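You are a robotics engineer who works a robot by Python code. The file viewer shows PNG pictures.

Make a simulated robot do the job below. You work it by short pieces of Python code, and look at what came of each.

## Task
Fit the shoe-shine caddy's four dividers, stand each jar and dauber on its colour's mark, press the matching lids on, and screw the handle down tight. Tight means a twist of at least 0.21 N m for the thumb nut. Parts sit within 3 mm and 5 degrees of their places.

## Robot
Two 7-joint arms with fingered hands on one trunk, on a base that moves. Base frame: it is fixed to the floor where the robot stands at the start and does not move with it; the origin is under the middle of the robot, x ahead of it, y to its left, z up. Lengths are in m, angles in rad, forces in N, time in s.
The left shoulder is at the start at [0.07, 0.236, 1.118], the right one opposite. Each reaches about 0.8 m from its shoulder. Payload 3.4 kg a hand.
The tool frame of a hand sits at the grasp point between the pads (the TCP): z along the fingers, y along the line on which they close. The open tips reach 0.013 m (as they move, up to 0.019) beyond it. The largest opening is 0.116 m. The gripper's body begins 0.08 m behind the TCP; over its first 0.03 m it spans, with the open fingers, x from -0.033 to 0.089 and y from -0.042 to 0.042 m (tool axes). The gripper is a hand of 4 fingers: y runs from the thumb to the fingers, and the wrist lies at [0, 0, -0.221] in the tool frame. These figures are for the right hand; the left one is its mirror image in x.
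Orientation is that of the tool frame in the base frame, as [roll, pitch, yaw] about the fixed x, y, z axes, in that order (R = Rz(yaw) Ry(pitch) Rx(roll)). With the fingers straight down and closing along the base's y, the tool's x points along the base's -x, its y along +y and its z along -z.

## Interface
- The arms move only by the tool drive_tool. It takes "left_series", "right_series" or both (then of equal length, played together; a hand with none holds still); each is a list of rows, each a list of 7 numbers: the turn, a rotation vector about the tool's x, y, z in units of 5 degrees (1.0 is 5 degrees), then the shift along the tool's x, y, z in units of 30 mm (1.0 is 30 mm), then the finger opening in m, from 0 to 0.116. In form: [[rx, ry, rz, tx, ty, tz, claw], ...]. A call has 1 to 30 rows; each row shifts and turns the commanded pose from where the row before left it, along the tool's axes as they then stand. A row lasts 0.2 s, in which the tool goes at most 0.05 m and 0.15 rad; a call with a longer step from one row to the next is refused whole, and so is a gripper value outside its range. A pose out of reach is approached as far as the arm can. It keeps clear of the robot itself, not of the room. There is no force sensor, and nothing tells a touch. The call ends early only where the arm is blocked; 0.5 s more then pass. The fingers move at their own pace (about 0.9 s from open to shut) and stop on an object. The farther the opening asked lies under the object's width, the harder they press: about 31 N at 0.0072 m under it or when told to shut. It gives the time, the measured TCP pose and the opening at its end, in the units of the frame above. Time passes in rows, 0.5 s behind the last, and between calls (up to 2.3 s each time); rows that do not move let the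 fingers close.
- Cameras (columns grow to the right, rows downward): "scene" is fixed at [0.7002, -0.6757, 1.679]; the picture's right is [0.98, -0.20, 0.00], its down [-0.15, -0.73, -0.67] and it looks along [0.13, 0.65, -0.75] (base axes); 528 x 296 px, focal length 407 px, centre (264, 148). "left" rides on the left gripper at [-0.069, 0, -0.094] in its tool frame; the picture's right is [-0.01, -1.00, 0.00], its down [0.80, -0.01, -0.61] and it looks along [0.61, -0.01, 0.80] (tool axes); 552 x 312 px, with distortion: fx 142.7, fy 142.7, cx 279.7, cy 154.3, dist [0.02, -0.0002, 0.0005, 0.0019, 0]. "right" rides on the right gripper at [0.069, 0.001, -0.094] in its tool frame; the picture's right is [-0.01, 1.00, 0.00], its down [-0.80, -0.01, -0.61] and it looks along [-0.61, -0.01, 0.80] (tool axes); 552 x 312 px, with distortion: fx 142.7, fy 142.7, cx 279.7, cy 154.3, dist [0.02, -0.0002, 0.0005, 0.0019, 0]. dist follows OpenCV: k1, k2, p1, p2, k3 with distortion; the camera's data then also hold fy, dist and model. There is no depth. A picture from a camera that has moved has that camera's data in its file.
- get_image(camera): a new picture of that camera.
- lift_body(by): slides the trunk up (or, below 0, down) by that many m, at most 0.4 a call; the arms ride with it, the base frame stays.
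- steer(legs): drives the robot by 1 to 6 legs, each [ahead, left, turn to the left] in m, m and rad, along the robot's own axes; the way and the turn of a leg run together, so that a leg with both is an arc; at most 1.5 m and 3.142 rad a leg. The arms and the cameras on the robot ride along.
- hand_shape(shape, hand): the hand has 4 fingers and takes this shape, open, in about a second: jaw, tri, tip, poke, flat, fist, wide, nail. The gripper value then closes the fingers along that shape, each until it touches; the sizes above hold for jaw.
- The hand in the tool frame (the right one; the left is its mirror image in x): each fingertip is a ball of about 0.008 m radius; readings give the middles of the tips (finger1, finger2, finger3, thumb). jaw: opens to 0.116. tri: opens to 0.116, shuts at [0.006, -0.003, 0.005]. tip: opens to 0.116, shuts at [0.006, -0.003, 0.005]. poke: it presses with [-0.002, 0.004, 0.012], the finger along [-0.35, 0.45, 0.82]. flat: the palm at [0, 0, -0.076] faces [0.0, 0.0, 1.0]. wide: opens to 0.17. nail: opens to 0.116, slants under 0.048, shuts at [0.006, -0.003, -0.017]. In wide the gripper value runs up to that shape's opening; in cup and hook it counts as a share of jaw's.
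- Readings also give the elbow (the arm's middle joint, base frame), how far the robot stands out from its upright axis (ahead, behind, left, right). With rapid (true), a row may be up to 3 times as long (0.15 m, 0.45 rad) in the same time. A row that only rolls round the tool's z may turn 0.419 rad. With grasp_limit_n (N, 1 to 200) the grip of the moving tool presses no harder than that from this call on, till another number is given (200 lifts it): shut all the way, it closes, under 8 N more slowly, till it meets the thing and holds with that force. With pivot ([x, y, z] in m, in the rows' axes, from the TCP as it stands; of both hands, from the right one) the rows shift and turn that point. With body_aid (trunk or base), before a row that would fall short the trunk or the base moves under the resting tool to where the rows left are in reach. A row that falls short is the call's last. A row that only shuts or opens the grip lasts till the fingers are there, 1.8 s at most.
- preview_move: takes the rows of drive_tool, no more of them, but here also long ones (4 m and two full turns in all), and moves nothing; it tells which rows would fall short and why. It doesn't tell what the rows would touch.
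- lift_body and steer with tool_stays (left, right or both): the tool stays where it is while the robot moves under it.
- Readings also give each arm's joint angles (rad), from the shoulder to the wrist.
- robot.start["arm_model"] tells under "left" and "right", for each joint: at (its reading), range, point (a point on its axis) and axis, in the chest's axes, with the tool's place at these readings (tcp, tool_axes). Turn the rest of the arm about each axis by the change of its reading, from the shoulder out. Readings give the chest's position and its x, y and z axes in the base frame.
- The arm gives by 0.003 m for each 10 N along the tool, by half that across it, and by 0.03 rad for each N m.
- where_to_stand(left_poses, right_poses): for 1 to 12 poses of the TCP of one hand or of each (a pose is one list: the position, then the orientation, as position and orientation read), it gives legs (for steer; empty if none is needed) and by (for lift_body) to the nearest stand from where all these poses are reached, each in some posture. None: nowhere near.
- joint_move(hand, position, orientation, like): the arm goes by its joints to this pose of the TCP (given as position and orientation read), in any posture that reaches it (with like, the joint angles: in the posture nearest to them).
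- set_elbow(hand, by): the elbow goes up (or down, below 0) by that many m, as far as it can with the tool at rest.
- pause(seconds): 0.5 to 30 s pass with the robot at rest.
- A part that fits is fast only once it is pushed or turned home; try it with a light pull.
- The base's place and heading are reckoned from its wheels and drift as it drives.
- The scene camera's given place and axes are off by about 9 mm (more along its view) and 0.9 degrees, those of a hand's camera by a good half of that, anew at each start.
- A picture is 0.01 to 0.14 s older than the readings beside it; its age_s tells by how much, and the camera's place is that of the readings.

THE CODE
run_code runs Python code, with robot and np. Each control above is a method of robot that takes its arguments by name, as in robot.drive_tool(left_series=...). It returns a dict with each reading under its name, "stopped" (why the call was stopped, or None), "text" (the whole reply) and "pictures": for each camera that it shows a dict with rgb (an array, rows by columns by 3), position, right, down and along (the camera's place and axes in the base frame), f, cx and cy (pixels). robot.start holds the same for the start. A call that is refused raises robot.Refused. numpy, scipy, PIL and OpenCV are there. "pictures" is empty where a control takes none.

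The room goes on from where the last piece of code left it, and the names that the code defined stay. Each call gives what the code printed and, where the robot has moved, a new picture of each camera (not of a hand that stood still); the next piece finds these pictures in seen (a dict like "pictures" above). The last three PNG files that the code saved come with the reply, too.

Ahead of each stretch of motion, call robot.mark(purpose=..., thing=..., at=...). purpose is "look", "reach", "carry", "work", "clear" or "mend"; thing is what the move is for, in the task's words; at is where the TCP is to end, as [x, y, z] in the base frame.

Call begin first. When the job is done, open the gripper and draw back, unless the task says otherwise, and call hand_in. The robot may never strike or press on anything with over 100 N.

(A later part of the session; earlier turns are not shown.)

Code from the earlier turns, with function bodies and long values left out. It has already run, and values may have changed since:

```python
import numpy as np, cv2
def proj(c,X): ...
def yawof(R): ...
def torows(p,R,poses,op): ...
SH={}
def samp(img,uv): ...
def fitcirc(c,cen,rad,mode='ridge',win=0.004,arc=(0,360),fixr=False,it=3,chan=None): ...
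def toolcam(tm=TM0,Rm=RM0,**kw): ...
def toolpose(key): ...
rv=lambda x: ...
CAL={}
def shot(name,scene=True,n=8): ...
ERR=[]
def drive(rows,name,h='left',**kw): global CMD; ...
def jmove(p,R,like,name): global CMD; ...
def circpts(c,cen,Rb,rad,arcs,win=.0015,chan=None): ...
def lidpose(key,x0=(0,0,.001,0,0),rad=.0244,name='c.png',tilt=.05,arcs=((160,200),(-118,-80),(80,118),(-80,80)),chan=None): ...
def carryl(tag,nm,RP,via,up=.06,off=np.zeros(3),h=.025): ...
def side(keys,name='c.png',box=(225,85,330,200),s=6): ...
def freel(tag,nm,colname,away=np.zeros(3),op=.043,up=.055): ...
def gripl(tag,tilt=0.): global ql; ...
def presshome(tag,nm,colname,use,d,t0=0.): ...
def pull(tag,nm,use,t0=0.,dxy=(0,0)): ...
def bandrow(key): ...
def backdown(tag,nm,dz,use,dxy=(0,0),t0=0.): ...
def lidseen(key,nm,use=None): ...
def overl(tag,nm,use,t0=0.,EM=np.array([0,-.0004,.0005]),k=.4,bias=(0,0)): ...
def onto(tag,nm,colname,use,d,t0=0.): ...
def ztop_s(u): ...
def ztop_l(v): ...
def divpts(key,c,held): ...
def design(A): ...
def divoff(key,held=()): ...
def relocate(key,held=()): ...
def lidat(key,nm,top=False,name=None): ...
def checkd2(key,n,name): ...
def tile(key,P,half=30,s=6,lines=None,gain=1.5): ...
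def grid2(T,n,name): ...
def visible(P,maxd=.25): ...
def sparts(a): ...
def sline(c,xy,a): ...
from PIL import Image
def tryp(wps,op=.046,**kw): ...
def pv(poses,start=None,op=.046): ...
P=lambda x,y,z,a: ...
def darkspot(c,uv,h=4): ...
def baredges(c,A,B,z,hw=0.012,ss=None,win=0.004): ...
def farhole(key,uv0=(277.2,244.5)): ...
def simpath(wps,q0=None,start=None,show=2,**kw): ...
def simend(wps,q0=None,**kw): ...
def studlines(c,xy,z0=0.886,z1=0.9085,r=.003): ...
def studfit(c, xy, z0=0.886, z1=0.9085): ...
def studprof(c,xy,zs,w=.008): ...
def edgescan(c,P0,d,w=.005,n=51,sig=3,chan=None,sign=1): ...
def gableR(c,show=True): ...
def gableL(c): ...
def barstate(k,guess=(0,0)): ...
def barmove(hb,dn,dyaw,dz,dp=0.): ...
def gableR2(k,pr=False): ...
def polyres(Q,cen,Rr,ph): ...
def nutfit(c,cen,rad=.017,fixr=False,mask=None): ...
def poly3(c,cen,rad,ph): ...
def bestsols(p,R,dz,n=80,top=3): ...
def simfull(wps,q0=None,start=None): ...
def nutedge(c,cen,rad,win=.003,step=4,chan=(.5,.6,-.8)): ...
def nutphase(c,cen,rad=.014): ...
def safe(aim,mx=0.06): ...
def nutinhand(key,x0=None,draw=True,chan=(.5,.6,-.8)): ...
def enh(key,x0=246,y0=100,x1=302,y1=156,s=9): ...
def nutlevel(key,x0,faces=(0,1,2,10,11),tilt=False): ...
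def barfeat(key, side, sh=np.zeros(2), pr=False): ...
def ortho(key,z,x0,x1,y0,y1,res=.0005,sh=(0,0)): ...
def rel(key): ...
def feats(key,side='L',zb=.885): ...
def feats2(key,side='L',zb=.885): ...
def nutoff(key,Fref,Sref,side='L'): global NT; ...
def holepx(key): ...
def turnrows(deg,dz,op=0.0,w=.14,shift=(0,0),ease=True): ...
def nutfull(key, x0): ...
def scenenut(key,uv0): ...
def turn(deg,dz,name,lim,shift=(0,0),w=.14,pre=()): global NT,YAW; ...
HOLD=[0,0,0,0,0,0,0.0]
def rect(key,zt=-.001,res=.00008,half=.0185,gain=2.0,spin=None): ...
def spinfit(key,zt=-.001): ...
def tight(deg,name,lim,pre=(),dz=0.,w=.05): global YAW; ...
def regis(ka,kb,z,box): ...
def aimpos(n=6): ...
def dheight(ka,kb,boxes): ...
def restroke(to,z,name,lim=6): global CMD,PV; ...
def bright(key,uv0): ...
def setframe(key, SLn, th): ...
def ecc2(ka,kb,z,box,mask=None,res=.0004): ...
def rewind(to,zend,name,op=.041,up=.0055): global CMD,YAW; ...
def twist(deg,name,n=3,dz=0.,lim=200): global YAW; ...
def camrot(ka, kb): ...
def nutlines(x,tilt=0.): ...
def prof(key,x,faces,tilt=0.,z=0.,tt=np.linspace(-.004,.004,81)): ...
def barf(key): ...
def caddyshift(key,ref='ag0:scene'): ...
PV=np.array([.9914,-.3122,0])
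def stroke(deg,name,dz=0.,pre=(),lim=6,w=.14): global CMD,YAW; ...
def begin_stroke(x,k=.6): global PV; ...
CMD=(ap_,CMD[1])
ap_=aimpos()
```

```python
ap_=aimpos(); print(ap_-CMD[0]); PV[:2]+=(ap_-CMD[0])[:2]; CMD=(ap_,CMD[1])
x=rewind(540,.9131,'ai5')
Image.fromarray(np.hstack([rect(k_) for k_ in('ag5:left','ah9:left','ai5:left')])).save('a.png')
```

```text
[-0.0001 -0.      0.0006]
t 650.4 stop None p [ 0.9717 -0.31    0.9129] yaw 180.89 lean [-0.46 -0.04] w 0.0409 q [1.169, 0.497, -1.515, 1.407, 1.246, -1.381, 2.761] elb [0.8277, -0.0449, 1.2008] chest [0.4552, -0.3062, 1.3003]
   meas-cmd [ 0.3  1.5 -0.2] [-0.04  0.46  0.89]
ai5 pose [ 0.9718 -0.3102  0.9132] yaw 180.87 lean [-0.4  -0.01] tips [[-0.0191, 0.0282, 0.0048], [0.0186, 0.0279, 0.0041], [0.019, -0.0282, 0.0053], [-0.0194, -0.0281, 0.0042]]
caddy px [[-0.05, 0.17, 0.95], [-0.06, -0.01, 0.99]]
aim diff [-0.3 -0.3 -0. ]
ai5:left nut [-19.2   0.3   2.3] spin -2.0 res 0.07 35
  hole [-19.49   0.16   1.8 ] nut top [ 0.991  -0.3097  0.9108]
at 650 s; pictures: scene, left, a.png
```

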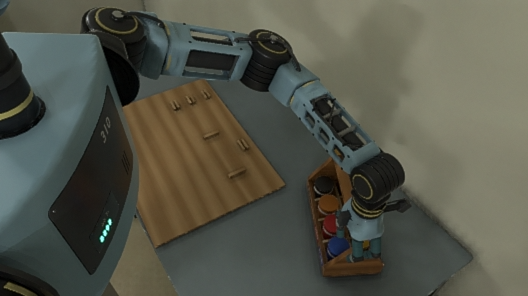

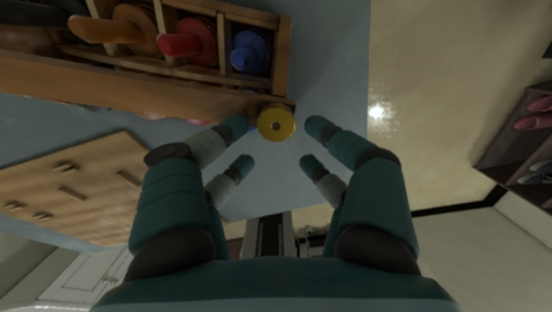

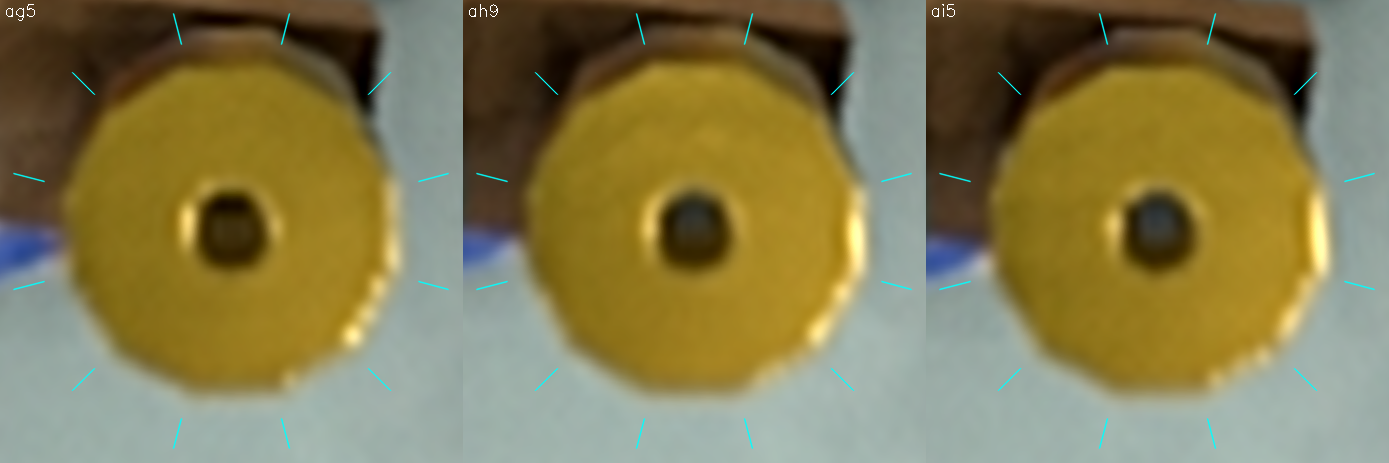

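```python
stroke(-75,'aj1',dz=.0002,pre=begin_stroke(x))
Image.fromarray(np.hstack([rect(k_) for k_ in('ai5:left','aj1:left')])).save('a.png')
```

```text
PV [ 0.9906 -0.3112  0.    ]
t 654.8 stop None p [ 0.9845 -0.2918  0.9126] yaw 105.94 lean [-0.24 -0.13] w 0.0144 q [1.239, 0.538, -1.607, 1.389, 1.325, -1.316, 1.41] elb [0.831, -0.0347, 1.2184] chest [0.4552, -0.3059, 1.2998]
   meas-cmd [-0.7  1.  -0.7] [-0.13  0.24  0.94]
aj1 pose [ 0.9853 -0.2918  0.9125] yaw 105.91 lean [-0.28 -0.1 ] tips [[-0.0196, 0.018, 0.004], [0.0187, 0.0076, 0.0047], [0.0189, -0.0057, 0.0044], [-0.0195, -0.0191, 0.0048]]
  lag 0.91 spin [(4.5, 0.65), (-2.5, 0.25)] hole [-18.82   0.09   1.8 ] [[-0.04, 0.02, 0.99], [-0.05, -0.02, 0.99]]
at 655 s; pictures: scene, left, a.png
```

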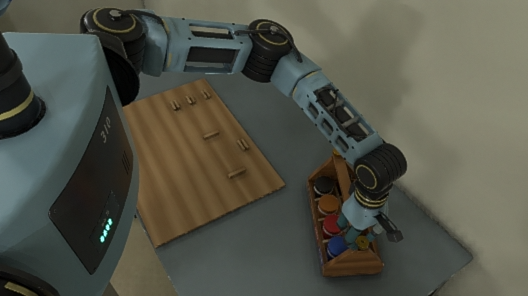

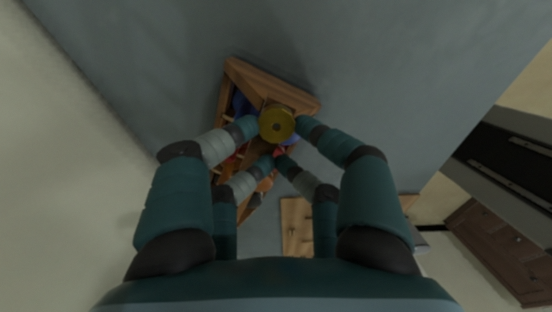

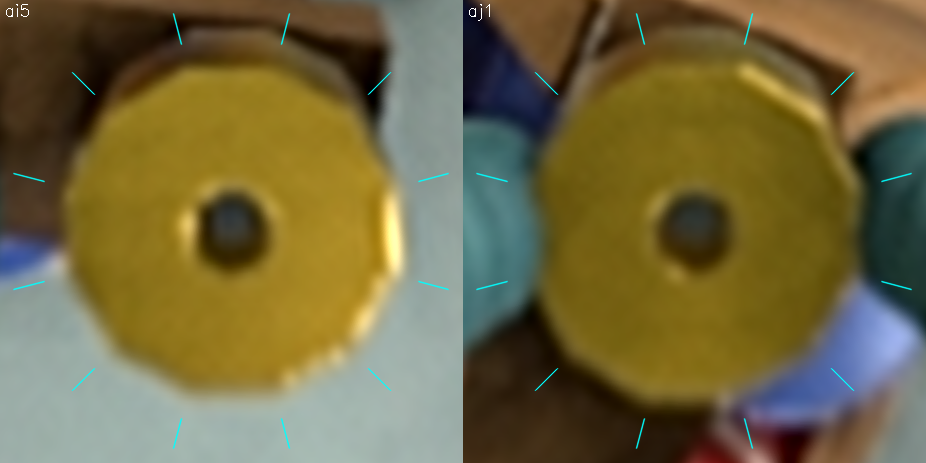

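```python
stroke(-75,'aj2',dz=.0002)
Image.fromarray(np.hstack([rect(k_) for k_ in('ai2:left','aj1:left','aj2:left')])).save('a.png')
```

```text
t 657.5 stop None p [ 1.0063 -0.3006  0.9119] yaw 30.88 lean [-0.22  0.04] w 0.0139 q [1.293, 0.461, -1.674, 1.246, 1.403, -1.279, 0.037] elb [0.8403, -0.0592, 1.2264] chest [0.4555, -0.3063, 1.3001]
   meas-cmd [-0.7  0.7 -1.6] [0.04 0.22 0.88]
aj2 pose [ 1.0071 -0.3004  0.912 ] yaw 30.86 lean [-0.23  0.04] tips [[-0.0196, 0.018, 0.004], [0.0189, 0.0074, 0.005], [0.0197, -0.0044, 0.0048], [-0.018, -0.0181, 0.0038]]
  lag 0.86 spin [(6.5, 0.58), (1.5, 0.44)] hole [-18.89   0.39   1.8 ] [[-0.02, 0.11, 0.96], [-0.06, -0.03, 0.99]]
at 657 s; pictures: scene, left, a.png
```

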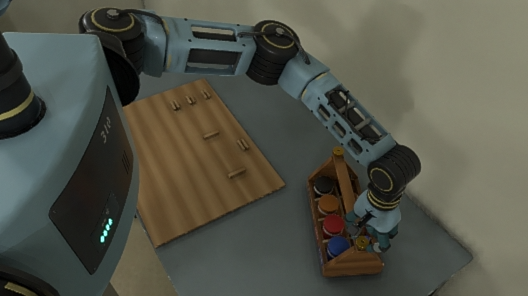

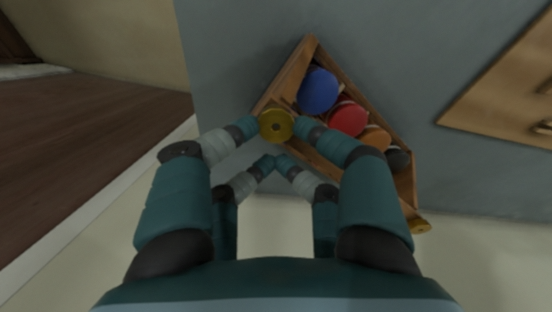

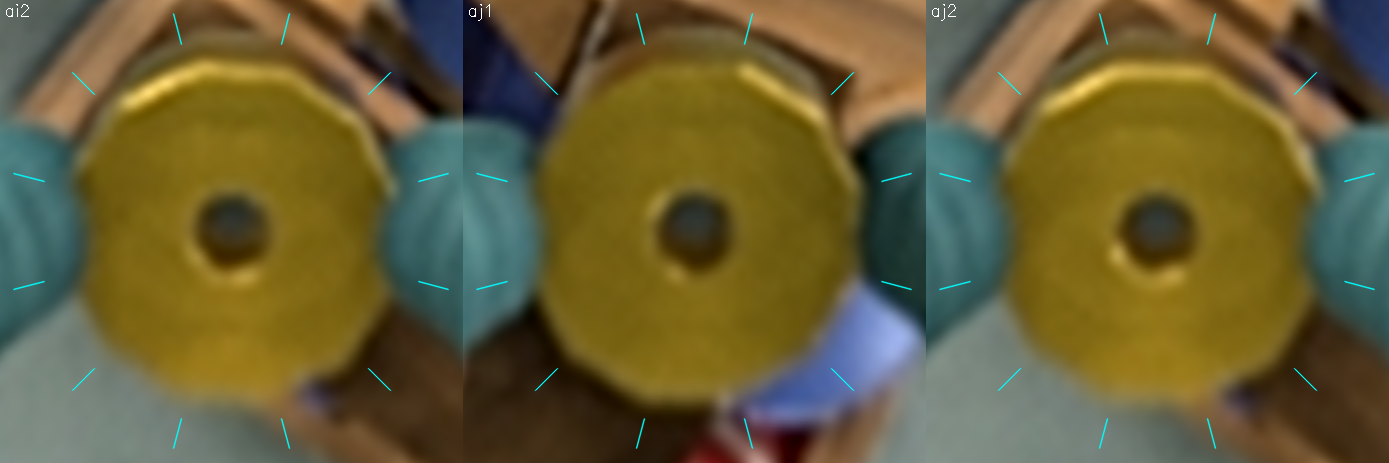

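```python
stroke(-75,'aj3',dz=.0005)
Image.fromarray(np.hstack([rect(k_) for k_ in('aj2:left','aj3:left')])).save('a.png')
```

```text
t 660.2 stop None p [ 1.0053 -0.3237  0.9123] yaw 315.77 lean [-0.14 -0.31] w 0.0145 q [1.309, 0.393, -1.693, 1.201, 1.422, -1.272, -1.253] elb [0.8412, -0.0759, 1.2275] chest [0.4558, -0.3059, 1.299]
   meas-cmd [ 0.9  0.8 -1.7] [-0.31  0.14  0.77]
aj3 pose [ 1.0053 -0.3235  0.9125] yaw 315.79 lean [-0.15 -0.31] tips [[-0.0196, 0.018, 0.004], [0.0189, 0.0074, 0.005], [0.0197, -0.0044, 0.0048], [-0.0188, -0.0195, 0.0038]]
  lag 0.79 spin [(0.5, 1.18), (-12.0, 0.4)] hole [-19.51   0.22   1.8 ] [[-0.01, 0.17, 0.94], [-0.07, -0.02, 0.99]]
at 660 s; pictures: scene, left, a.png
```

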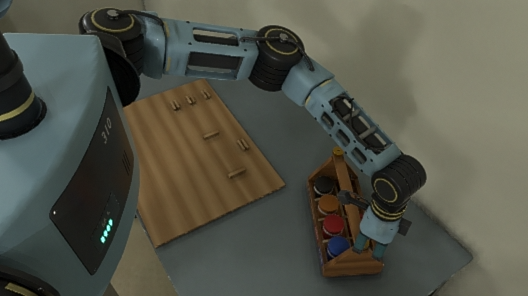

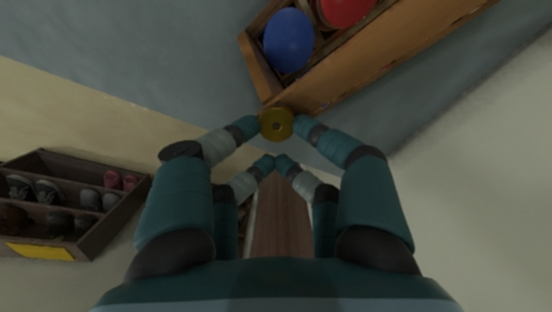

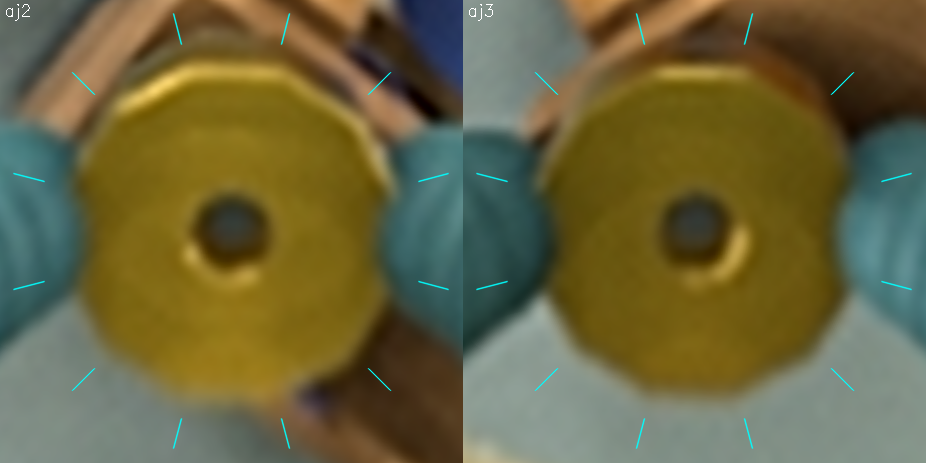

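```python
stroke(-75,'aj4',dz=-.001)
Image.fromarray(np.hstack([rect(k_) for k_ in('ai4:left','aj3:left','aj4:left')])).save('a.png')
```

```text
t 663.2 stop None p [ 0.9814 -0.3271  0.9118] yaw 240.82 lean [-0.26 -0.05] w 0.0144 q [1.344, 0.415, -1.759, 1.309, 1.438, -1.248, -2.47] elb [0.8439, -0.0699, 1.233] chest [0.4563, -0.3066, 1.2992]
   meas-cmd [ 0.1  1.  -1.2] [-0.05  0.26  0.82]
aj4 pose [ 0.9814 -0.3266  0.9121] yaw 240.84 lean [-0.28 -0.1 ] tips [[-0.0196, 0.018, 0.004], [0.0189, 0.0074, 0.005], [0.0197, -0.0044, 0.0048], [-0.0179, -0.0181, 0.0042]]
  lag 0.84 spin [(-4.5, 0.57), (3.5, 1.2)] hole [-19.02  -0.1    1.8 ] [[-0.08, 0.12, 0.97], [-0.04, -0.01, 0.99]]
at 663 s; pictures: scene, left, a.png
```

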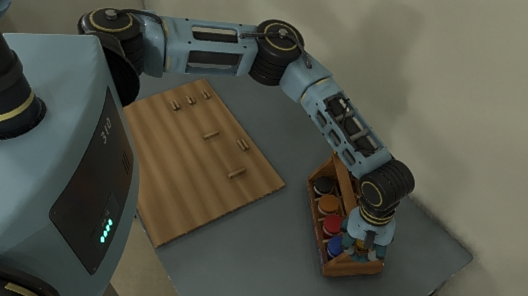

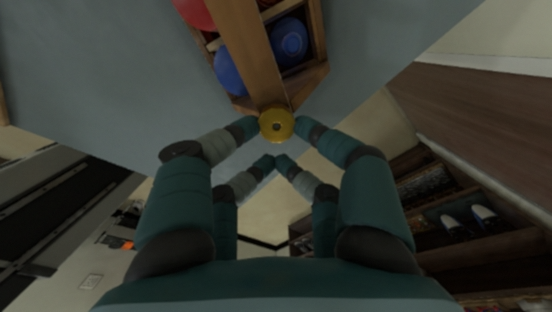

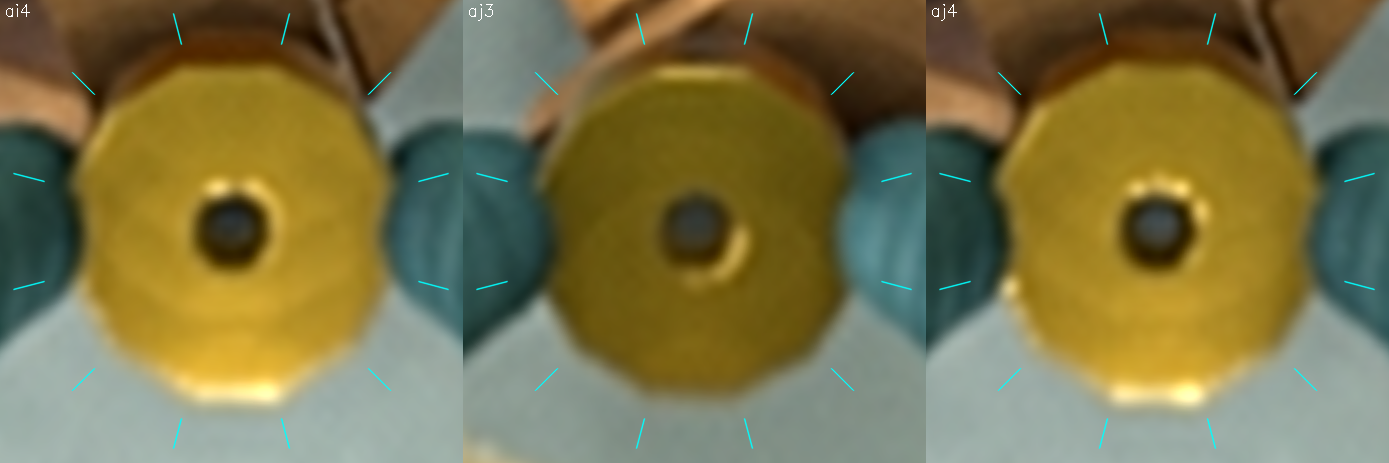

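```python
ap_=aimpos(); print(ap_-CMD[0]); PV[:2]+=(ap_-CMD[0])[:2]; CMD=(ap_,CMD[1])
x=rewind(390,.9133,'aj5')
Image.fromarray(np.hstack([rect(k_) for k_ in('aj2:left','aj5:left')])).save('a.png')
```

```text
[ 0.0001  0.0002 -0.0002]
t 668.1 stop None p [ 1.0071 -0.3007  0.914 ] yaw 30.77 lean [-0.17 -0.06] w 0.0404 q [1.297, 0.463, -1.676, 1.25, 1.403, -1.281, 0.038] elb [0.8389, -0.0597, 1.2292] chest [0.4566, -0.3074, 1.3007]
   meas-cmd [-0.   0.4  0.7] [-0.06  0.17  0.77]
aj5 pose [ 1.0078 -0.3006  0.9136] yaw 30.76 lean [-0.13  0.03] tips [[-0.0193, 0.0294, 0.0052], [0.0193, 0.0291, 0.005], [0.0194, -0.029, 0.0045], [-0.0199, -0.0281, 0.0046]]
caddy px [[0.02, 0.06, 0.99], [-0.04, -0.01, 0.99]]
aim diff [-0.2  0.9  0. ]
aj5:left nut [-20.7   0.2  -1. ] spin 2.7 res 0.06 24
  hole [-19.25   0.33   1.8 ] nut top [ 0.9901 -0.3114  0.9147]
at 668 s; pictures: scene, left, a.png
```

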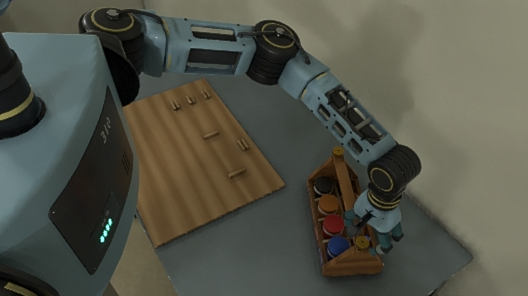

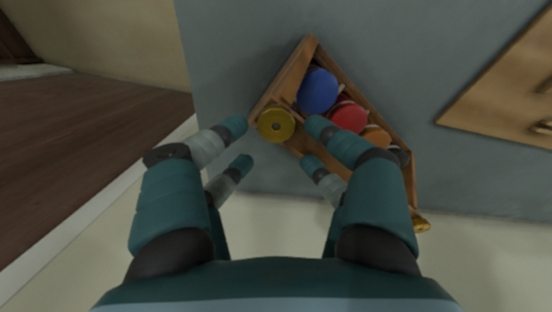

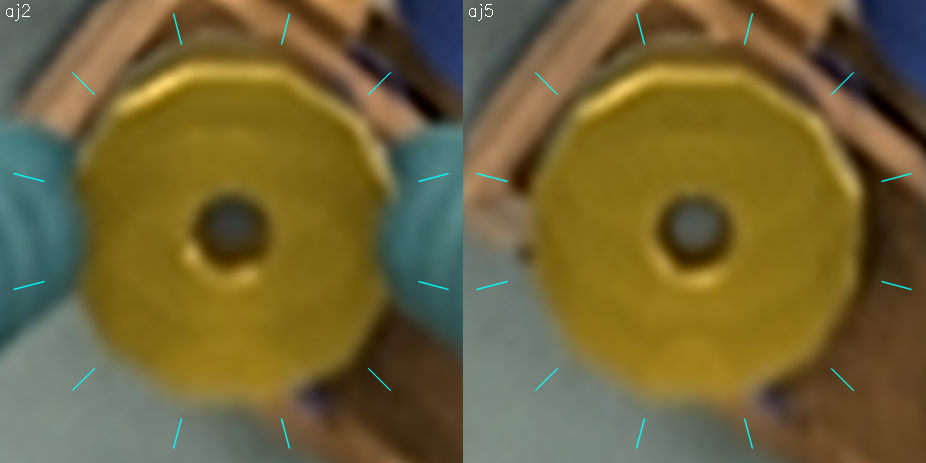

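```python
stroke(-75,'aj6',dz=0.,pre=begin_stroke(np.array([-.0188,.0004])))
Image.fromarray(np.hstack([rect(k_) for k_ in('aj3:left','aj5:left','aj6:left')])).save('a.png')
```

```text
PV [ 0.9909 -0.3109  0.    ]
t 672.4 stop None p [ 1.0053 -0.3237  0.9122] yaw 316.11 lean [-0.23  0.01] w 0.0139 q [1.306, 0.382, -1.693, 1.183, 1.422, -1.276, -1.255] elb [0.8413, -0.0835, 1.2285] chest [0.4564, -0.3072, 1.3011]
   meas-cmd [ 0.6  0.5 -1.1] [0.01 0.23 1.11]
aj6 pose [ 1.0054 -0.3239  0.9129] yaw 316.07 lean [-0.21  0.02] tips [[-0.0189, 0.0205, 0.0043], [0.0185, 0.0049, 0.0052], [0.019, -0.0069, 0.0053], [-0.0196, -0.0183, 0.004]]
  lag 1.07 spin [(14.5, 0.52), (11.5, 0.35)] hole [-19.7    0.63   1.8 ] [[-0.01, 0.21, 0.94], [-0.01, 0.01, 0.97]]
at 672 s; pictures: scene, left, a.png
```

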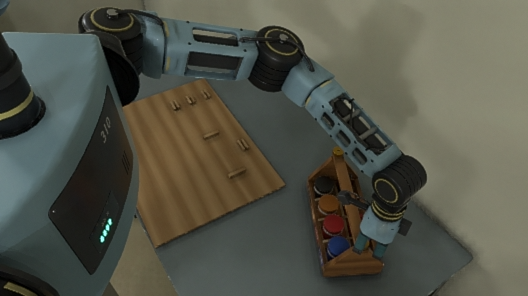

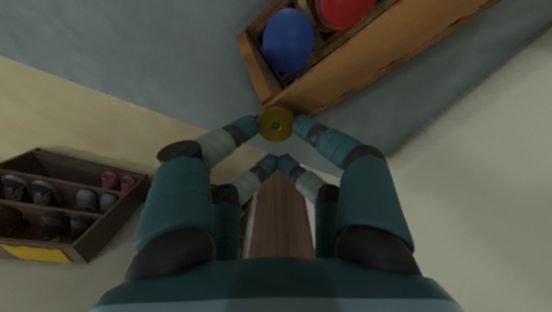

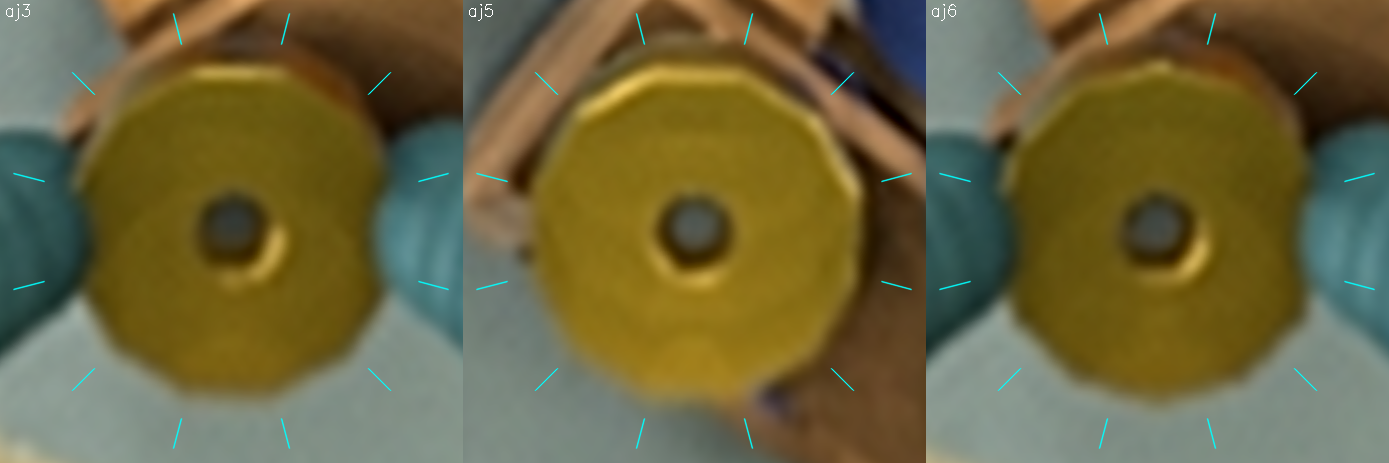

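```python
ap_=aimpos(); print(ap_-CMD[0]); PV[:2]+=(ap_-CMD[0])[:2]; CMD=(ap_,CMD[1]); print(CMD[0])
op=.041; p,R=CMD; pv_=np.r_[PV[:2],p[2]]; poses=[]
for a,z in zip((.12,.3,.5,.7,.88,1.),(0,0,.1,.4,.8,1.)):
    Q=rv([0,0,np.radians(-42)*a]); q=pv_+Q@(p-pv_); poses.append((np.r_[q[:2],p[2]+(.911-p[2])*z],Q@R))
rows=[[0,0,0,0,0,0,op]]+torows(p,R,poses,op); r=robot.preview_move(left_series=rows); assert 'every row' in r['text'],r['text']
robot.mark(purpose='reach',thing='thumb nut',at=[float(a) for a in poses[-1][0]])
drive(rows,'ak1',rapid=True); YAW=273.; p,R=shot('ak1'); print(caddyshift('ak1:scene'),holepx('ak1:left'),spinfit('ak1:left'),'lag',round((yawof(R)-yawof(CMD[1])+180)%360-180,2))
try: x=nutlevel('ak1:left',[-.019,.0005,.001]); print(p+R@x[:3])
except Exception as e: print(e)
Image.fromarray(np.hstack([rect(k_) for k_ in('aj6:left','ak1:left')])).save('a.png')
```

```text
[0.0006 0.0009 0.0002]
[ 1.0053 -0.3233  0.9135]
t 675.1 stop None p [ 0.993  -0.3291  0.9112] yaw 274.11 lean [-0.33  0.15] w 0.0407 q [1.316, 0.382, -1.724, 1.223, 1.426, -1.26, -1.943] elb [0.8425, -0.0804, 1.2318] chest [0.4564, -0.3066, 1.3019]
   meas-cmd [0.2 0.  0.2] [0.15 0.33 1.11]
ak1 pose [ 0.9938 -0.3292  0.9116] yaw 274.07 lean [-0.27  0.13] tips [[-0.0188, 0.0293, 0.0052], [0.0187, 0.0283, 0.005], [0.0189, -0.0299, 0.0051], [-0.0191, -0.0291, 0.0049]]
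[[-0.11, 0.28, 0.85], [-0.04, -0.0, 0.99]] [-18.05   1.9    1.8 ] [(3.5, 0.88), (3.5, 0.58)] lag 1.07
ak1:left nut [-19.5   1.7  -1. ] spin 1.6 res 0.08 35
[ 0.9908 -0.3098  0.9127]
at 675 s; pictures: scene, left, a.png
```

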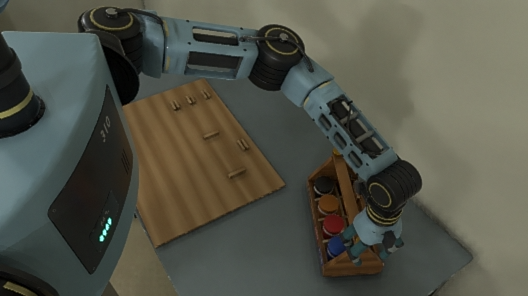

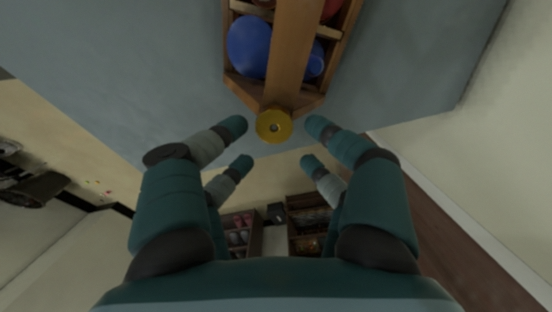

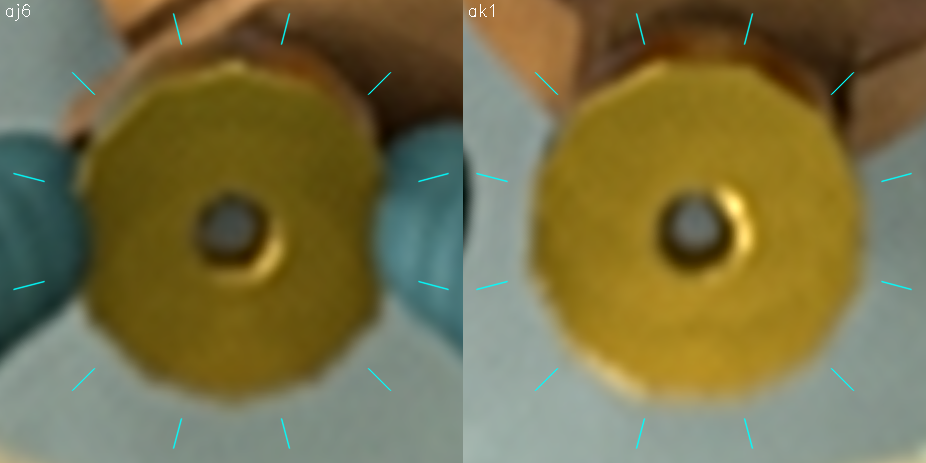

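```python
d=CMD[1]@[.0003,.0011,0]; a0=(CMD[0]+np.r_[d[:2],-.0005],CMD[1]); PV=np.r_[(a0[0]+a0[1]@[-.0191,.0005,0])[:2],0]
pre=torows(*CMD,[a0],.036)+[[0,0,0,0,0,0,.03]]+[HOLD]*4
robot.mark(purpose='work',thing='thumb nut',at=[float(a) for a in a0[0]])
drive(pre,'ak2',grasp_limit_n=30); p,R=shot('ak2'); print(caddyshift('ak2:scene'),holepx('ak2:left'),spinfit('ak2:left'),'lag',round((yawof(R)-yawof(CMD[1])+180)%360-180,2))
twist(-10,'ak3',lim=200)
Image.fromarray(np.hstack([rect(k_) for k_ in('ak1:left','ak2:left','ak3:left')])).save('a.png')
```

```text
t 677.1 stop None p [ 0.9926 -0.3292  0.9088] yaw 274.17 lean [-0.33  0.09] w 0.015 q [1.312, 0.386, -1.724, 1.229, 1.424, -1.258, -1.937] elb [0.8419, -0.0803, 1.2293] chest [0.4563, -0.3065, 1.3018]
   meas-cmd [ 0.8  0.3 -1.7] [0.09 0.33 1.17]
ak2 pose [ 0.9929 -0.3288  0.909 ] yaw 274.18 lean [-0.29  0.05] tips [[-0.0193, 0.0195, 0.0034], [0.0182, 0.007, 0.0034], [0.0189, -0.0048, 0.0033], [-0.0181, -0.018, 0.0041]]
[[-0.08, 0.23, 0.92], [-0.04, -0.01, 0.99]] [-17.     0.74   1.8 ] [(1.5, 1.03), (3.0, 0.33)] lag 1.18
t 678.4 stop None p [ 0.9902 -0.3298  0.9105] yaw 264.14 lean [-0.23 -0.26] w 0.0145 q [1.314, 0.396, -1.726, 1.257, 1.419, -1.255, -2.098] elb [0.8434, -0.0738, 1.2296] chest [0.4568, -0.3054, 1.3003]
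   meas-cmd [ 1.8 -0.3 -0. ] [-0.26  0.24  1.14]
ak3 pose [ 0.9904 -0.3293  0.9104] yaw 264.10 lean [-0.22 -0.26] tips [[-0.0191, 0.018, 0.004], [0.0182, 0.007, 0.0034], [0.0189, -0.0043, 0.0035], [-0.0195, -0.0166, 0.0029]]
  lag deg 1.1 spin [(1.0, 0.79), (3.5, 0.49)] caddy px [[0.0, 0.14, 0.96], [-0.04, -0.01, 0.99]] hole [-17.22   0.82   1.8 ] t 678.4
at 678 s; pictures: scene, left, a.png
```

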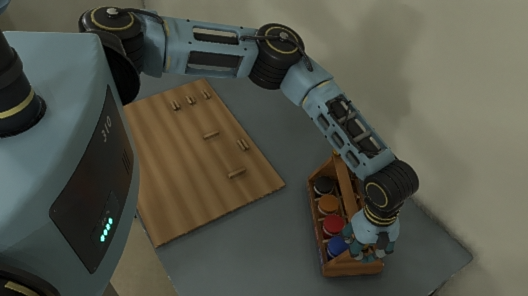

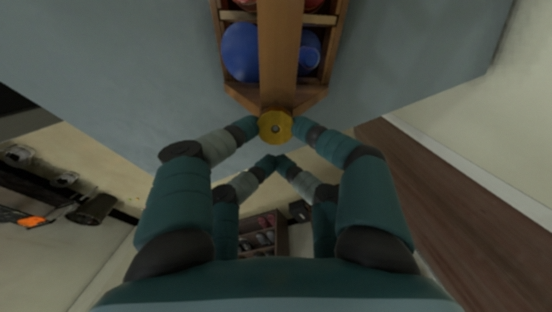

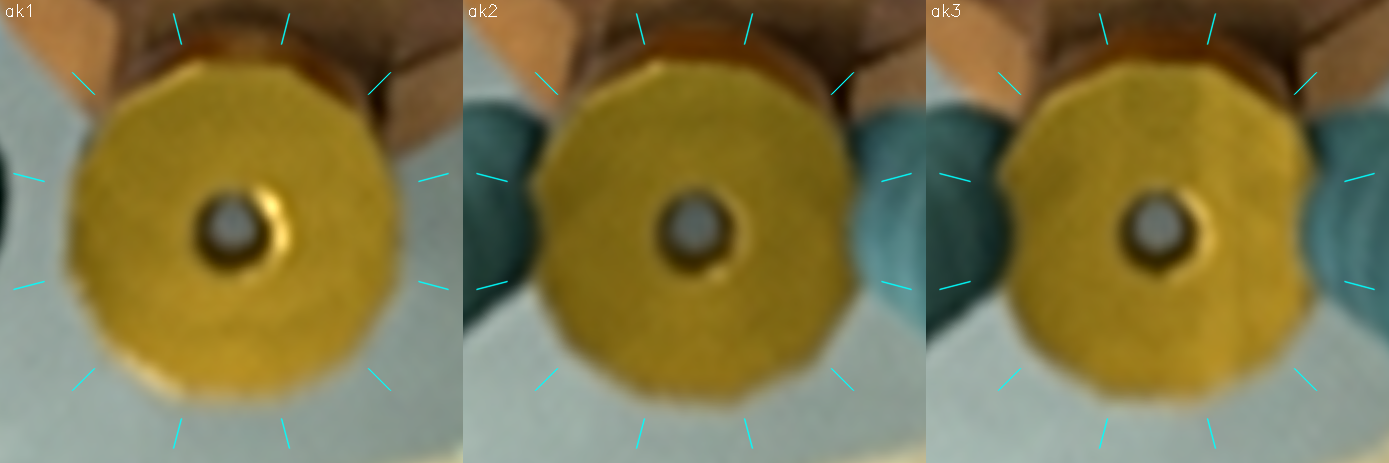

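```python
twist(-12,'ak4',lim=200)
Image.fromarray(np.hstack([rect(k_) for k_ in('ak3:left','ak4:left')])).save('a.png')
```

```text
t 680.0 stop None p [ 0.985  -0.3307  0.9107] yaw 252.05 lean [-0.48 -0.45] w 0.0145 q [1.337, 0.41, -1.756, 1.29, 1.438, -1.239, -2.286] elb [0.843, -0.0696, 1.2344] chest [0.4575, -0.3063, 1.2991]
   meas-cmd [ 0.5 -2.   0.2] [-0.44  0.49  1.05]
ak4 pose [ 0.985  -0.3289  0.9107] yaw 252.07 lean [-0.41 -0.4 ] tips [[-0.0191, 0.018, 0.004], [0.0182, 0.007, 0.0034], [0.0189, -0.0043, 0.0035], [-0.0195, -0.0166, 0.0029]]
  lag deg 1.07 spin [(4.5, 0.27), (3.0, 0.89)] caddy px [[-0.44, 0.53, 0.81], [-0.04, 0.18, 0.97]] hole [-17.21   0.83   1.8 ] t 680.0
at 680 s; pictures: scene, left, a.png
```

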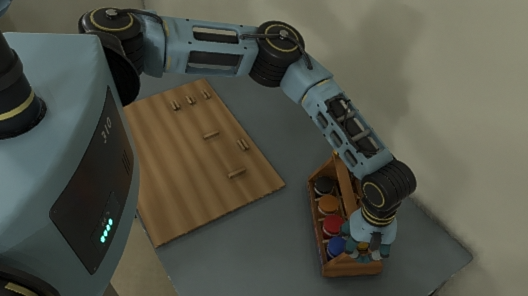

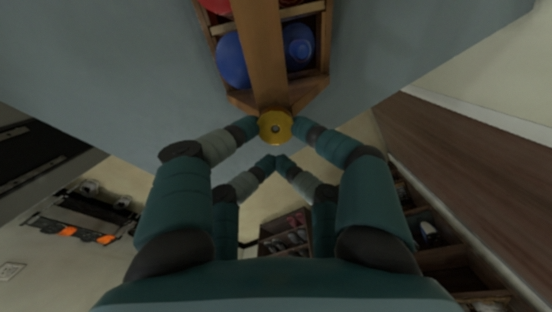

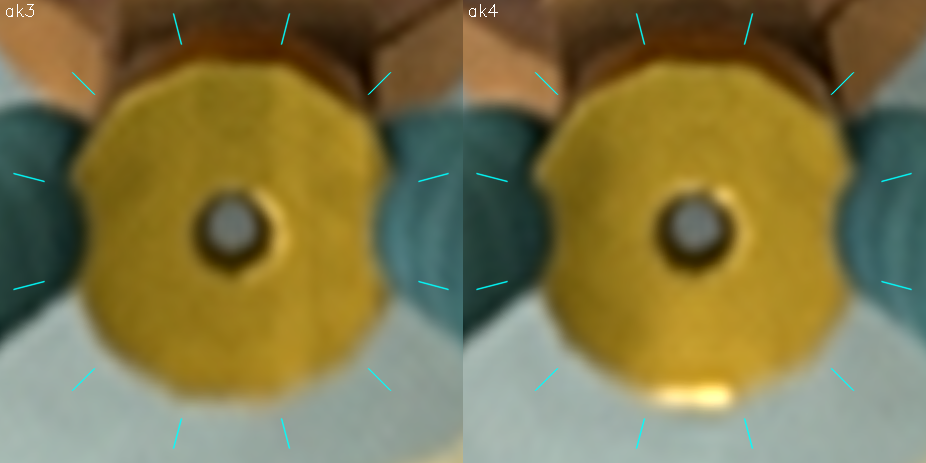

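```python
for n_,p_,e_,er_ in ERR[-62:]:
    k_=n_+':left'
    try: yw=yawof(toolpose(k_)[1]); rd=SH[k_]['read']; ex='%.2f  t %.1f'%(yw,rd['time'])
    except Exception: ex=''
    print(n_,np.round(p_,4),np.round(er_,2),ex)
```

```text
aa1 [ 0.9762 -0.0645  0.9118] [-0.17 -0.06  0.06] 188.09  t 488.0
aa2 [ 0.9772 -0.0637  0.9116] [-0.17 -0.06  0.06] 188.04  t 489.6
aa3 [ 0.9886 -0.0442  0.9113] [-0.22  0.29 -0.01] 113.05  t 492.6
aa4 [ 1.0104 -0.0508  0.9125] [-0.27  0.34  0.16] 38.24  t 495.6
aa5 [ 1.0141 -0.063   0.911 ] [-0.39  0.14  0.13] 353.09  t 497.8
aa6 [ 1.0092 -0.0755  0.9112] [0.02 0.31 0.21] 308.18  t 499.8
aa7 [ 0.991  -0.08    0.9113] [-0.15  0.21  0.3 ] 256.26  t 502.2
ab1 [ 0.9788 -0.0687  0.9109] [-0.2  -0.12  0.26] 202.25  t 507.9
ac1 [ 0.9723 -0.0673  0.9203] [-0.09 -0.08  0.15] 202.14  t 509.5
ac2 [ 1.0058 -0.0665  0.9131] [-0.4   0.15  0.22] 198.10  t 511.3
ac3 [ 1.0046 -0.0652  0.9127] [-0.4   0.15  0.22] 198.06  t 513.6
ac4 [ 1.0058 -0.051   0.9126] [-0.33 -0.05  0.12] 152.96  t 516.0
ac5 [ 1.0242 -0.039   0.9138] [-0.28  0.16  0.52] 78.36  t 519.6
ac6 [ 1.0291 -0.0409  0.9136] [-0.11  0.09  0.37] 64.15  t 521.0
ac7 [ 1.0329 -0.043   0.9126] [-0.03 -0.    0.18] 49.07  t 523.1
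ac8 [ 1.0411 -0.0563  0.913 ] [-0.01 -0.15  0.21] 4.08  t 525.3
ac9 [ 1.0364 -0.0701  0.9126] [0.11 0.08 0.29] 319.08  t 527.6
ac10 [ 1.0238 -0.0777  0.9137] [-0.11  0.19  0.31] 274.14  t 529.8
ad1 [ 1.0035 -0.0605  0.9131] [-0.17  0.2   0.07] 183.94  t 536.1
ad2 [ 1.0035 -0.0608  0.9138] [-0.17  0.2   0.07] 183.87  t 538.1
ad3 [ 1.0067 -0.0466  0.9133] [0.08 0.06 0.19] 139.02  t 540.4
ad4 [ 1.0302 -0.0417  0.9129] [-0.13  0.17  0.08] 63.95  t 543.4
ad5 [ 1.0324 -0.0446  0.9124] [-0.35  0.24  0.39] 52.28  t 545.1
ae1 [ 1.0221 -0.0399  0.9088] [-0.4   0.03  0.3 ] 90.28  t 548.0
ae2 [ 1.0228 -0.0389  0.9099] [-0.4   0.03  0.24] 90.25  t 549.9
ae3 [ 1.0264 -0.0395  0.9088] [-0.2   0.19  0.61] 80.58  t 552.2
ae4 [ 1.0303 -0.0405  0.9106] [-0.23  0.19  0.67] 67.73  t 553.3
ae5 [ 1.0351 -0.0429  0.9111] [0.   0.11 0.98] 55.98  t 554.4
ae6 [ 1.0327 -0.0429  0.912 ] [-0.15  0.29  0.4 ] 55.42  t 555.8
af1 [0.5532 0.3975 0.8092] [-0.54  0.2   0.46] 42.54  t 560.3
af2 [0.5573 0.398  0.7808] [-0.4   0.45  0.5 ] 41.96  t 561.9
af3 [0.5567 0.3982 0.7815] [-0.35  0.56  0.55] 42.06  t 564.0
af4 [0.5588 0.3984 0.8153] [-0.32  0.36  0.5 ] 41.98  t 566.2
ag1 [ 0.9572 -0.3088  0.9373] [-0.26 -0.06  0.15] 180.11  t 572.5
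ag2 [ 0.976 -0.312  0.927] [-0.53  0.01  0.26] 180.07  t 573.7
ag3 [ 0.9749 -0.3104  0.9217] [-0.53 -0.1   0.2 ] 180.07  t 574.6
ag4 [ 0.9763 -0.3114  0.9159] [-0.53 -0.1   0.2 ] 180.02  t 575.6
ag5 [ 0.9726 -0.31    0.9164] [-0.53 -0.1   0.26] 180.09  t 577.6
ah1 [ 1.0093 -0.3044  0.9139] [0.03 0.25 0.58] 15.58  t 584.1
ah2 [ 0.983  -0.3274  0.9137] [-0.05  0.26  0.25] 240.24  t 588.4
ah3 [ 0.9718 -0.3125  0.9144] [-0.09  0.34  0.55] 180.47  t 595.0
ah4 [ 1.0095 -0.3036  0.9145] [-0.12  0.09  0.41] 15.37  t 601.7
ah5 [ 0.9825 -0.328   0.9156] [-0.13  0.11  0.88] 240.83  t 606.0
ah6 [ 0.9726 -0.3126  0.9126] [0.15 0.34 0.43] 180.38  t 612.6
ah7 [ 1.0105 -0.3053  0.9128] [0.14 0.04 1.1 ] 16.06  t 619.5
ah8 [ 0.9805 -0.3276  0.9135] [ 0.   -0.11  0.71] 240.68  t 623.9
ah9 [ 0.9722 -0.3118  0.9129] [-0.32  0.4   0.78] 180.77  t 630.4
ai1 [ 0.9954 -0.2924  0.911 ] [-0.04  0.28  0.8 ] 75.79  t 635.4
ai2 [ 1.0087 -0.3004  0.9131] [0.02 0.15 0.77] 30.74  t 637.7
ai3 [ 1.0093 -0.3155  0.9137] [-0.02  0.06  1.02] 346.05  t 640.0
ai4 [ 0.9822 -0.3266  0.9137] [-0.03  0.06  0.71] 240.74  t 643.7
ai5 [ 0.9717 -0.31    0.9129] [-0.04  0.46  0.89] 180.87  t 650.4
aj1 [ 0.9845 -0.2918  0.9126] [-0.13  0.24  0.94] 105.91  t 654.8
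aj2 [ 1.0063 -0.3006  0.9119] [0.04 0.22 0.88] 30.86  t 657.5
aj3 [ 1.0053 -0.3237  0.9123] [-0.31  0.14  0.77] 315.79  t 660.2
aj4 [ 0.9814 -0.3271  0.9118] [-0.05  0.26  0.82] 240.84  t 663.2
aj5 [ 1.0071 -0.3007  0.914 ] [-0.06  0.17  0.77] 30.76  t 668.1
aj6 [ 1.0053 -0.3237  0.9122] [0.01 0.23 1.11] 316.07  t 672.4
ak1 [ 0.993  -0.3291  0.9112] [0.15 0.33 1.11] 274.07  t 675.1
ak2 [ 0.9926 -0.3292  0.9088] [0.09 0.33 1.17] 274.18  t 677.1
ak3 [ 0.9902 -0.3298  0.9105] [-0.26  0.24  1.14] 264.10  t 678.4
ak4 [ 0.985  -0.3307  0.9107] [-0.44  0.49  1.05] 252.07  t 680.0
at 680 s; pictures: none, as the robot has not moved
```

```python
PV=np.r_[(CMD[0]+CMD[1]@[-.0179,.0008,0])[:2],0]
twist(-12,'ak5',lim=200)
Image.fromarray(np.hstack([rect(k_) for k_ in('ak4:left','ak5:left')])).save('a.png')
```

```text
t 681.1 stop None p [ 0.9798 -0.3269  0.9106] yaw 239.79 lean [-0.34 -0.4 ] w 0.0145 q [1.335, 0.419, -1.758, 1.312, 1.433, -1.239, -2.489] elb [0.8463, -0.0694, 1.2343] chest [0.4573, -0.3062, 1.2991]
   meas-cmd [-1.3  0.3  0.1] [-0.4   0.34  0.79]
ak5 pose [ 0.9805 -0.3272  0.9106] yaw 239.79 lean [-0.41 -0.42] tips [[-0.0191, 0.018, 0.004], [0.0182, 0.007, 0.0034], [0.0189, -0.0043, 0.0035], [-0.0195, -0.0166, 0.0029]]
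  lag deg 0.79 spin [(2.0, 0.74), (2.5, 1.29)] caddy px [[-0.5, 0.51, 0.94], [0.02, 0.14, 0.97]] hole [-17.24   0.82   1.8 ] t 681.1
at 681 s; pictures: scene, left, a.png
```

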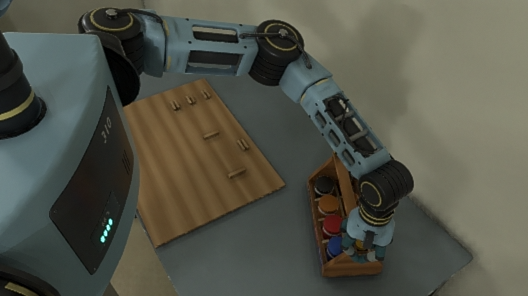

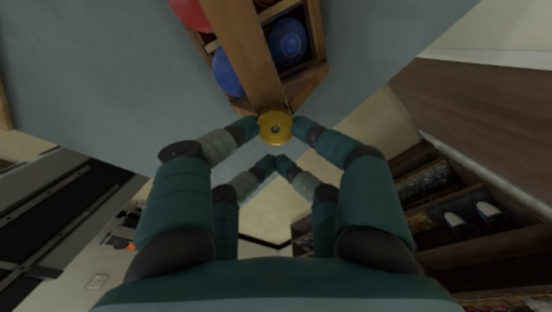

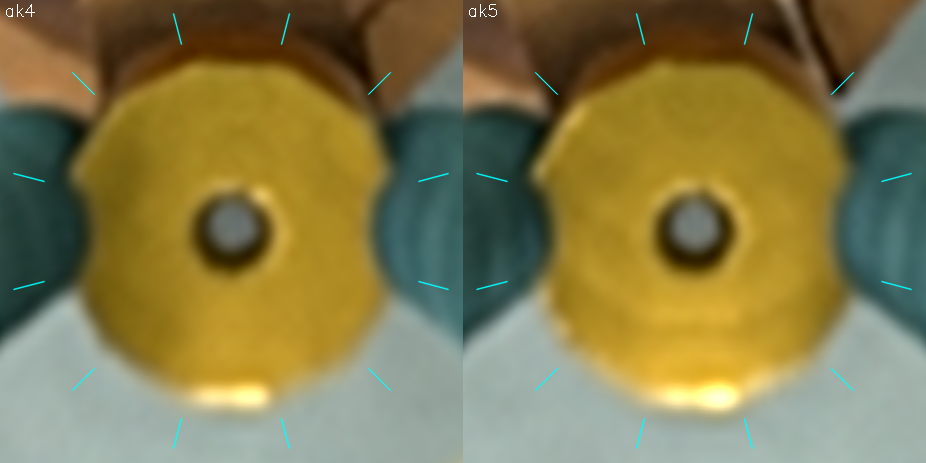

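```python
ks=['ac10:left','ad3:left','ae1:left','ae5:left','ae6:left','ai5:left','aj5:left','ak1:left','ak2:left','ak5:left']
T_=[rect(k_,res=.00004,half=.006,gain=2.0) for k_ in ks]
for a,k_ in zip(T_,ks): cv2.line(a,(0,150),(299,150),(0,255,255),1)
Image.fromarray(np.vstack([np.hstack(T_[:5]),np.hstack(T_[5:])])).save('a.png')
def studdepth(key,zt=.0005):
    tc=toolcam(CAL['tm'],CAL['Rm'],rgb=SH[key]['rgb']); h=fitcirc(tc,[-.0187,.0007,zt],.003,mode='edge',win=.002,chan=[1,1,-2])[0]
    s=np.arange(-.0035,.00351,.0001); X_,Y_=np.meshgrid(s,s); V=samp(tc['rgb'],proj(tc,np.c_[h[0]+X_.ravel(),h[1]+Y_.ravel(),np.full(X_.size,zt)])).reshape(-1,3)
    b=V[:,2]*(np.hypot(X_,Y_).ravel()<.0034); w=np.clip(b-b.max()*.4,0,None); return np.round([(w*X_.ravel()).sum()/w.sum()*1e3,(w*Y_.ravel()).sum()/w.sum()*1e3,b.max(),(b>b.max()*.5).sum()*.01],2)
for k_ in ['aa7:left','ac5:left','ac10:left','ad3:left','ad5:left','ae1:left','ae2:left','ae5:left','ae6:left','ah9:left','ai4:left','ai5:left','aj2:left','aj4:left','aj5:left','aj6:left','ak1:left','ak2:left','ak5:left']: print(k_,studdepth(k_))
```

```text
aa7:left [-2.42 -0.45 34.14  4.55]
ac5:left [-0.89  0.24 31.77 19.  ]
ac10:left [-0.65 -0.1  32.69 16.45]
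ad3:left [-1.09  0.22 45.72 13.5 ]
ad5:left [-0.52  0.04 40.73 12.57]
ae1:left [-0.33  0.02 44.85 13.66]
ae2:left [-0.34  0.07 47.74 13.12]
ae5:left [-0.39 -0.07 38.1  13.  ]
ae6:left [-0.55  0.01 38.99 13.07]
ah9:left [-1.61  0.44 32.54  8.97]
ai4:left [-2.25 -0.06 41.49  3.71]
ai5:left [-1.29  0.25 32.77 16.14]
aj2:left [-0.84 -0.07 22.94 22.21]
aj4:left [-1.46 -0.16 38.01 12.88]
aj5:left [-0.68 -0.08 34.6  16.77]
aj6:left [-0.27  0.05 29.07 14.81]
ak1:left [-0.79 -0.44 44.72 16.72]
ak2:left [-0.44 -0.11 40.09 14.59]
ak5:left [-0.73 -0.04 53.11 16.68]
at 681 s; pictures: a.png
```

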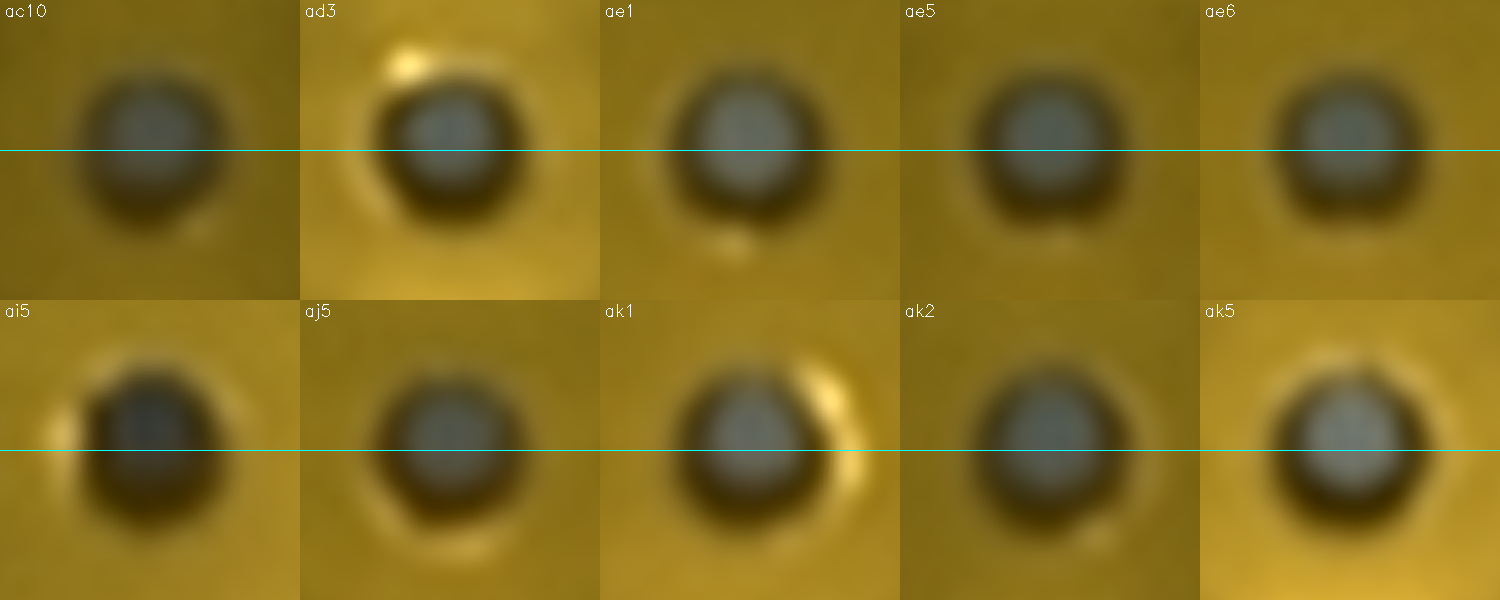

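```python
def back(deg,name,zend,up=.001):
    global CMD,YAW
    op=.041; p,R=CMD; pv_=np.r_[PV[:2],p[2]]; poses=[]; n=int(np.ceil(abs(np.radians(deg))/.14))+1; wt=np.array([.5]+[1.]*(n-2)+[.6,.3]); s=np.cumsum(wt)/wt.sum()
    for a in s:
        Q=rv([0,0,np.radians(deg)*a]); q=pv_+Q@(p-pv_); poses.append((np.r_[q[:2],p[2]+(zend-p[2])*a+up*np.sin(np.pi*a)]+Q@R@[.0011*a,0,0],Q@R))
    rows=[[0,0,0,0,0,0,op]]+torows(p,R,poses,op); r=robot.preview_move(left_series=rows); assert 'every row' in r['text'],r['text']
    robot.mark(purpose='reach',thing='thumb nut',at=[float(a) for a in poses[-1][0]])
    drive(rows,name); YAW+=deg; p,R=shot(name); print(caddyshift(name+':scene'),holepx(name+':left'),spinfit(name+':left'),'lag',round((yawof(R)-yawof(CMD[1])+180)%360-180,2))
ap_=aimpos(); print(ap_-CMD[0]); PV[:2]+=(ap_-CMD[0])[:2]; CMD=(ap_,CMD[1]); print(CMD[0],YAW)
back(58,'ak6',.9118)
Image.fromarray(np.hstack([rect(k_) for k_ in('ak5:left','ak6:left')])).save('a.png')
```

```text
[ 0.0001 -0.0009 -0.0006]
[ 0.9811 -0.3281  0.9099] 239.0
t 685.4 stop None p [ 0.9985 -0.3274  0.9137] yaw 298.06 lean [-0.33 -0.18] w 0.0407 q [1.321, 0.382, -1.726, 1.206, 1.44, -1.258, -1.545] elb [0.8445, -0.0788, 1.2357] chest [0.4571, -0.3063, 1.3011]
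   meas-cmd [-0.5  1.6  1.9] [-0.17  0.33  1.06]
ak6 pose [ 0.9995 -0.3274  0.9138] yaw 298.00 lean [-0.3  -0.14] tips [[-0.0194, 0.0288, 0.0038], [0.0186, 0.0275, 0.0046], [0.0185, -0.0279, 0.0053], [-0.0188, -0.0288, 0.0054]]
[[-0.5, 0.36, 0.86], [0.03, 0.07, 0.97]] [-19.81   1.17   1.8 ] [(1.0, 0.81), (2.5, 1.05)] lag 1.0
at 685 s; pictures: scene, left, a.png
```

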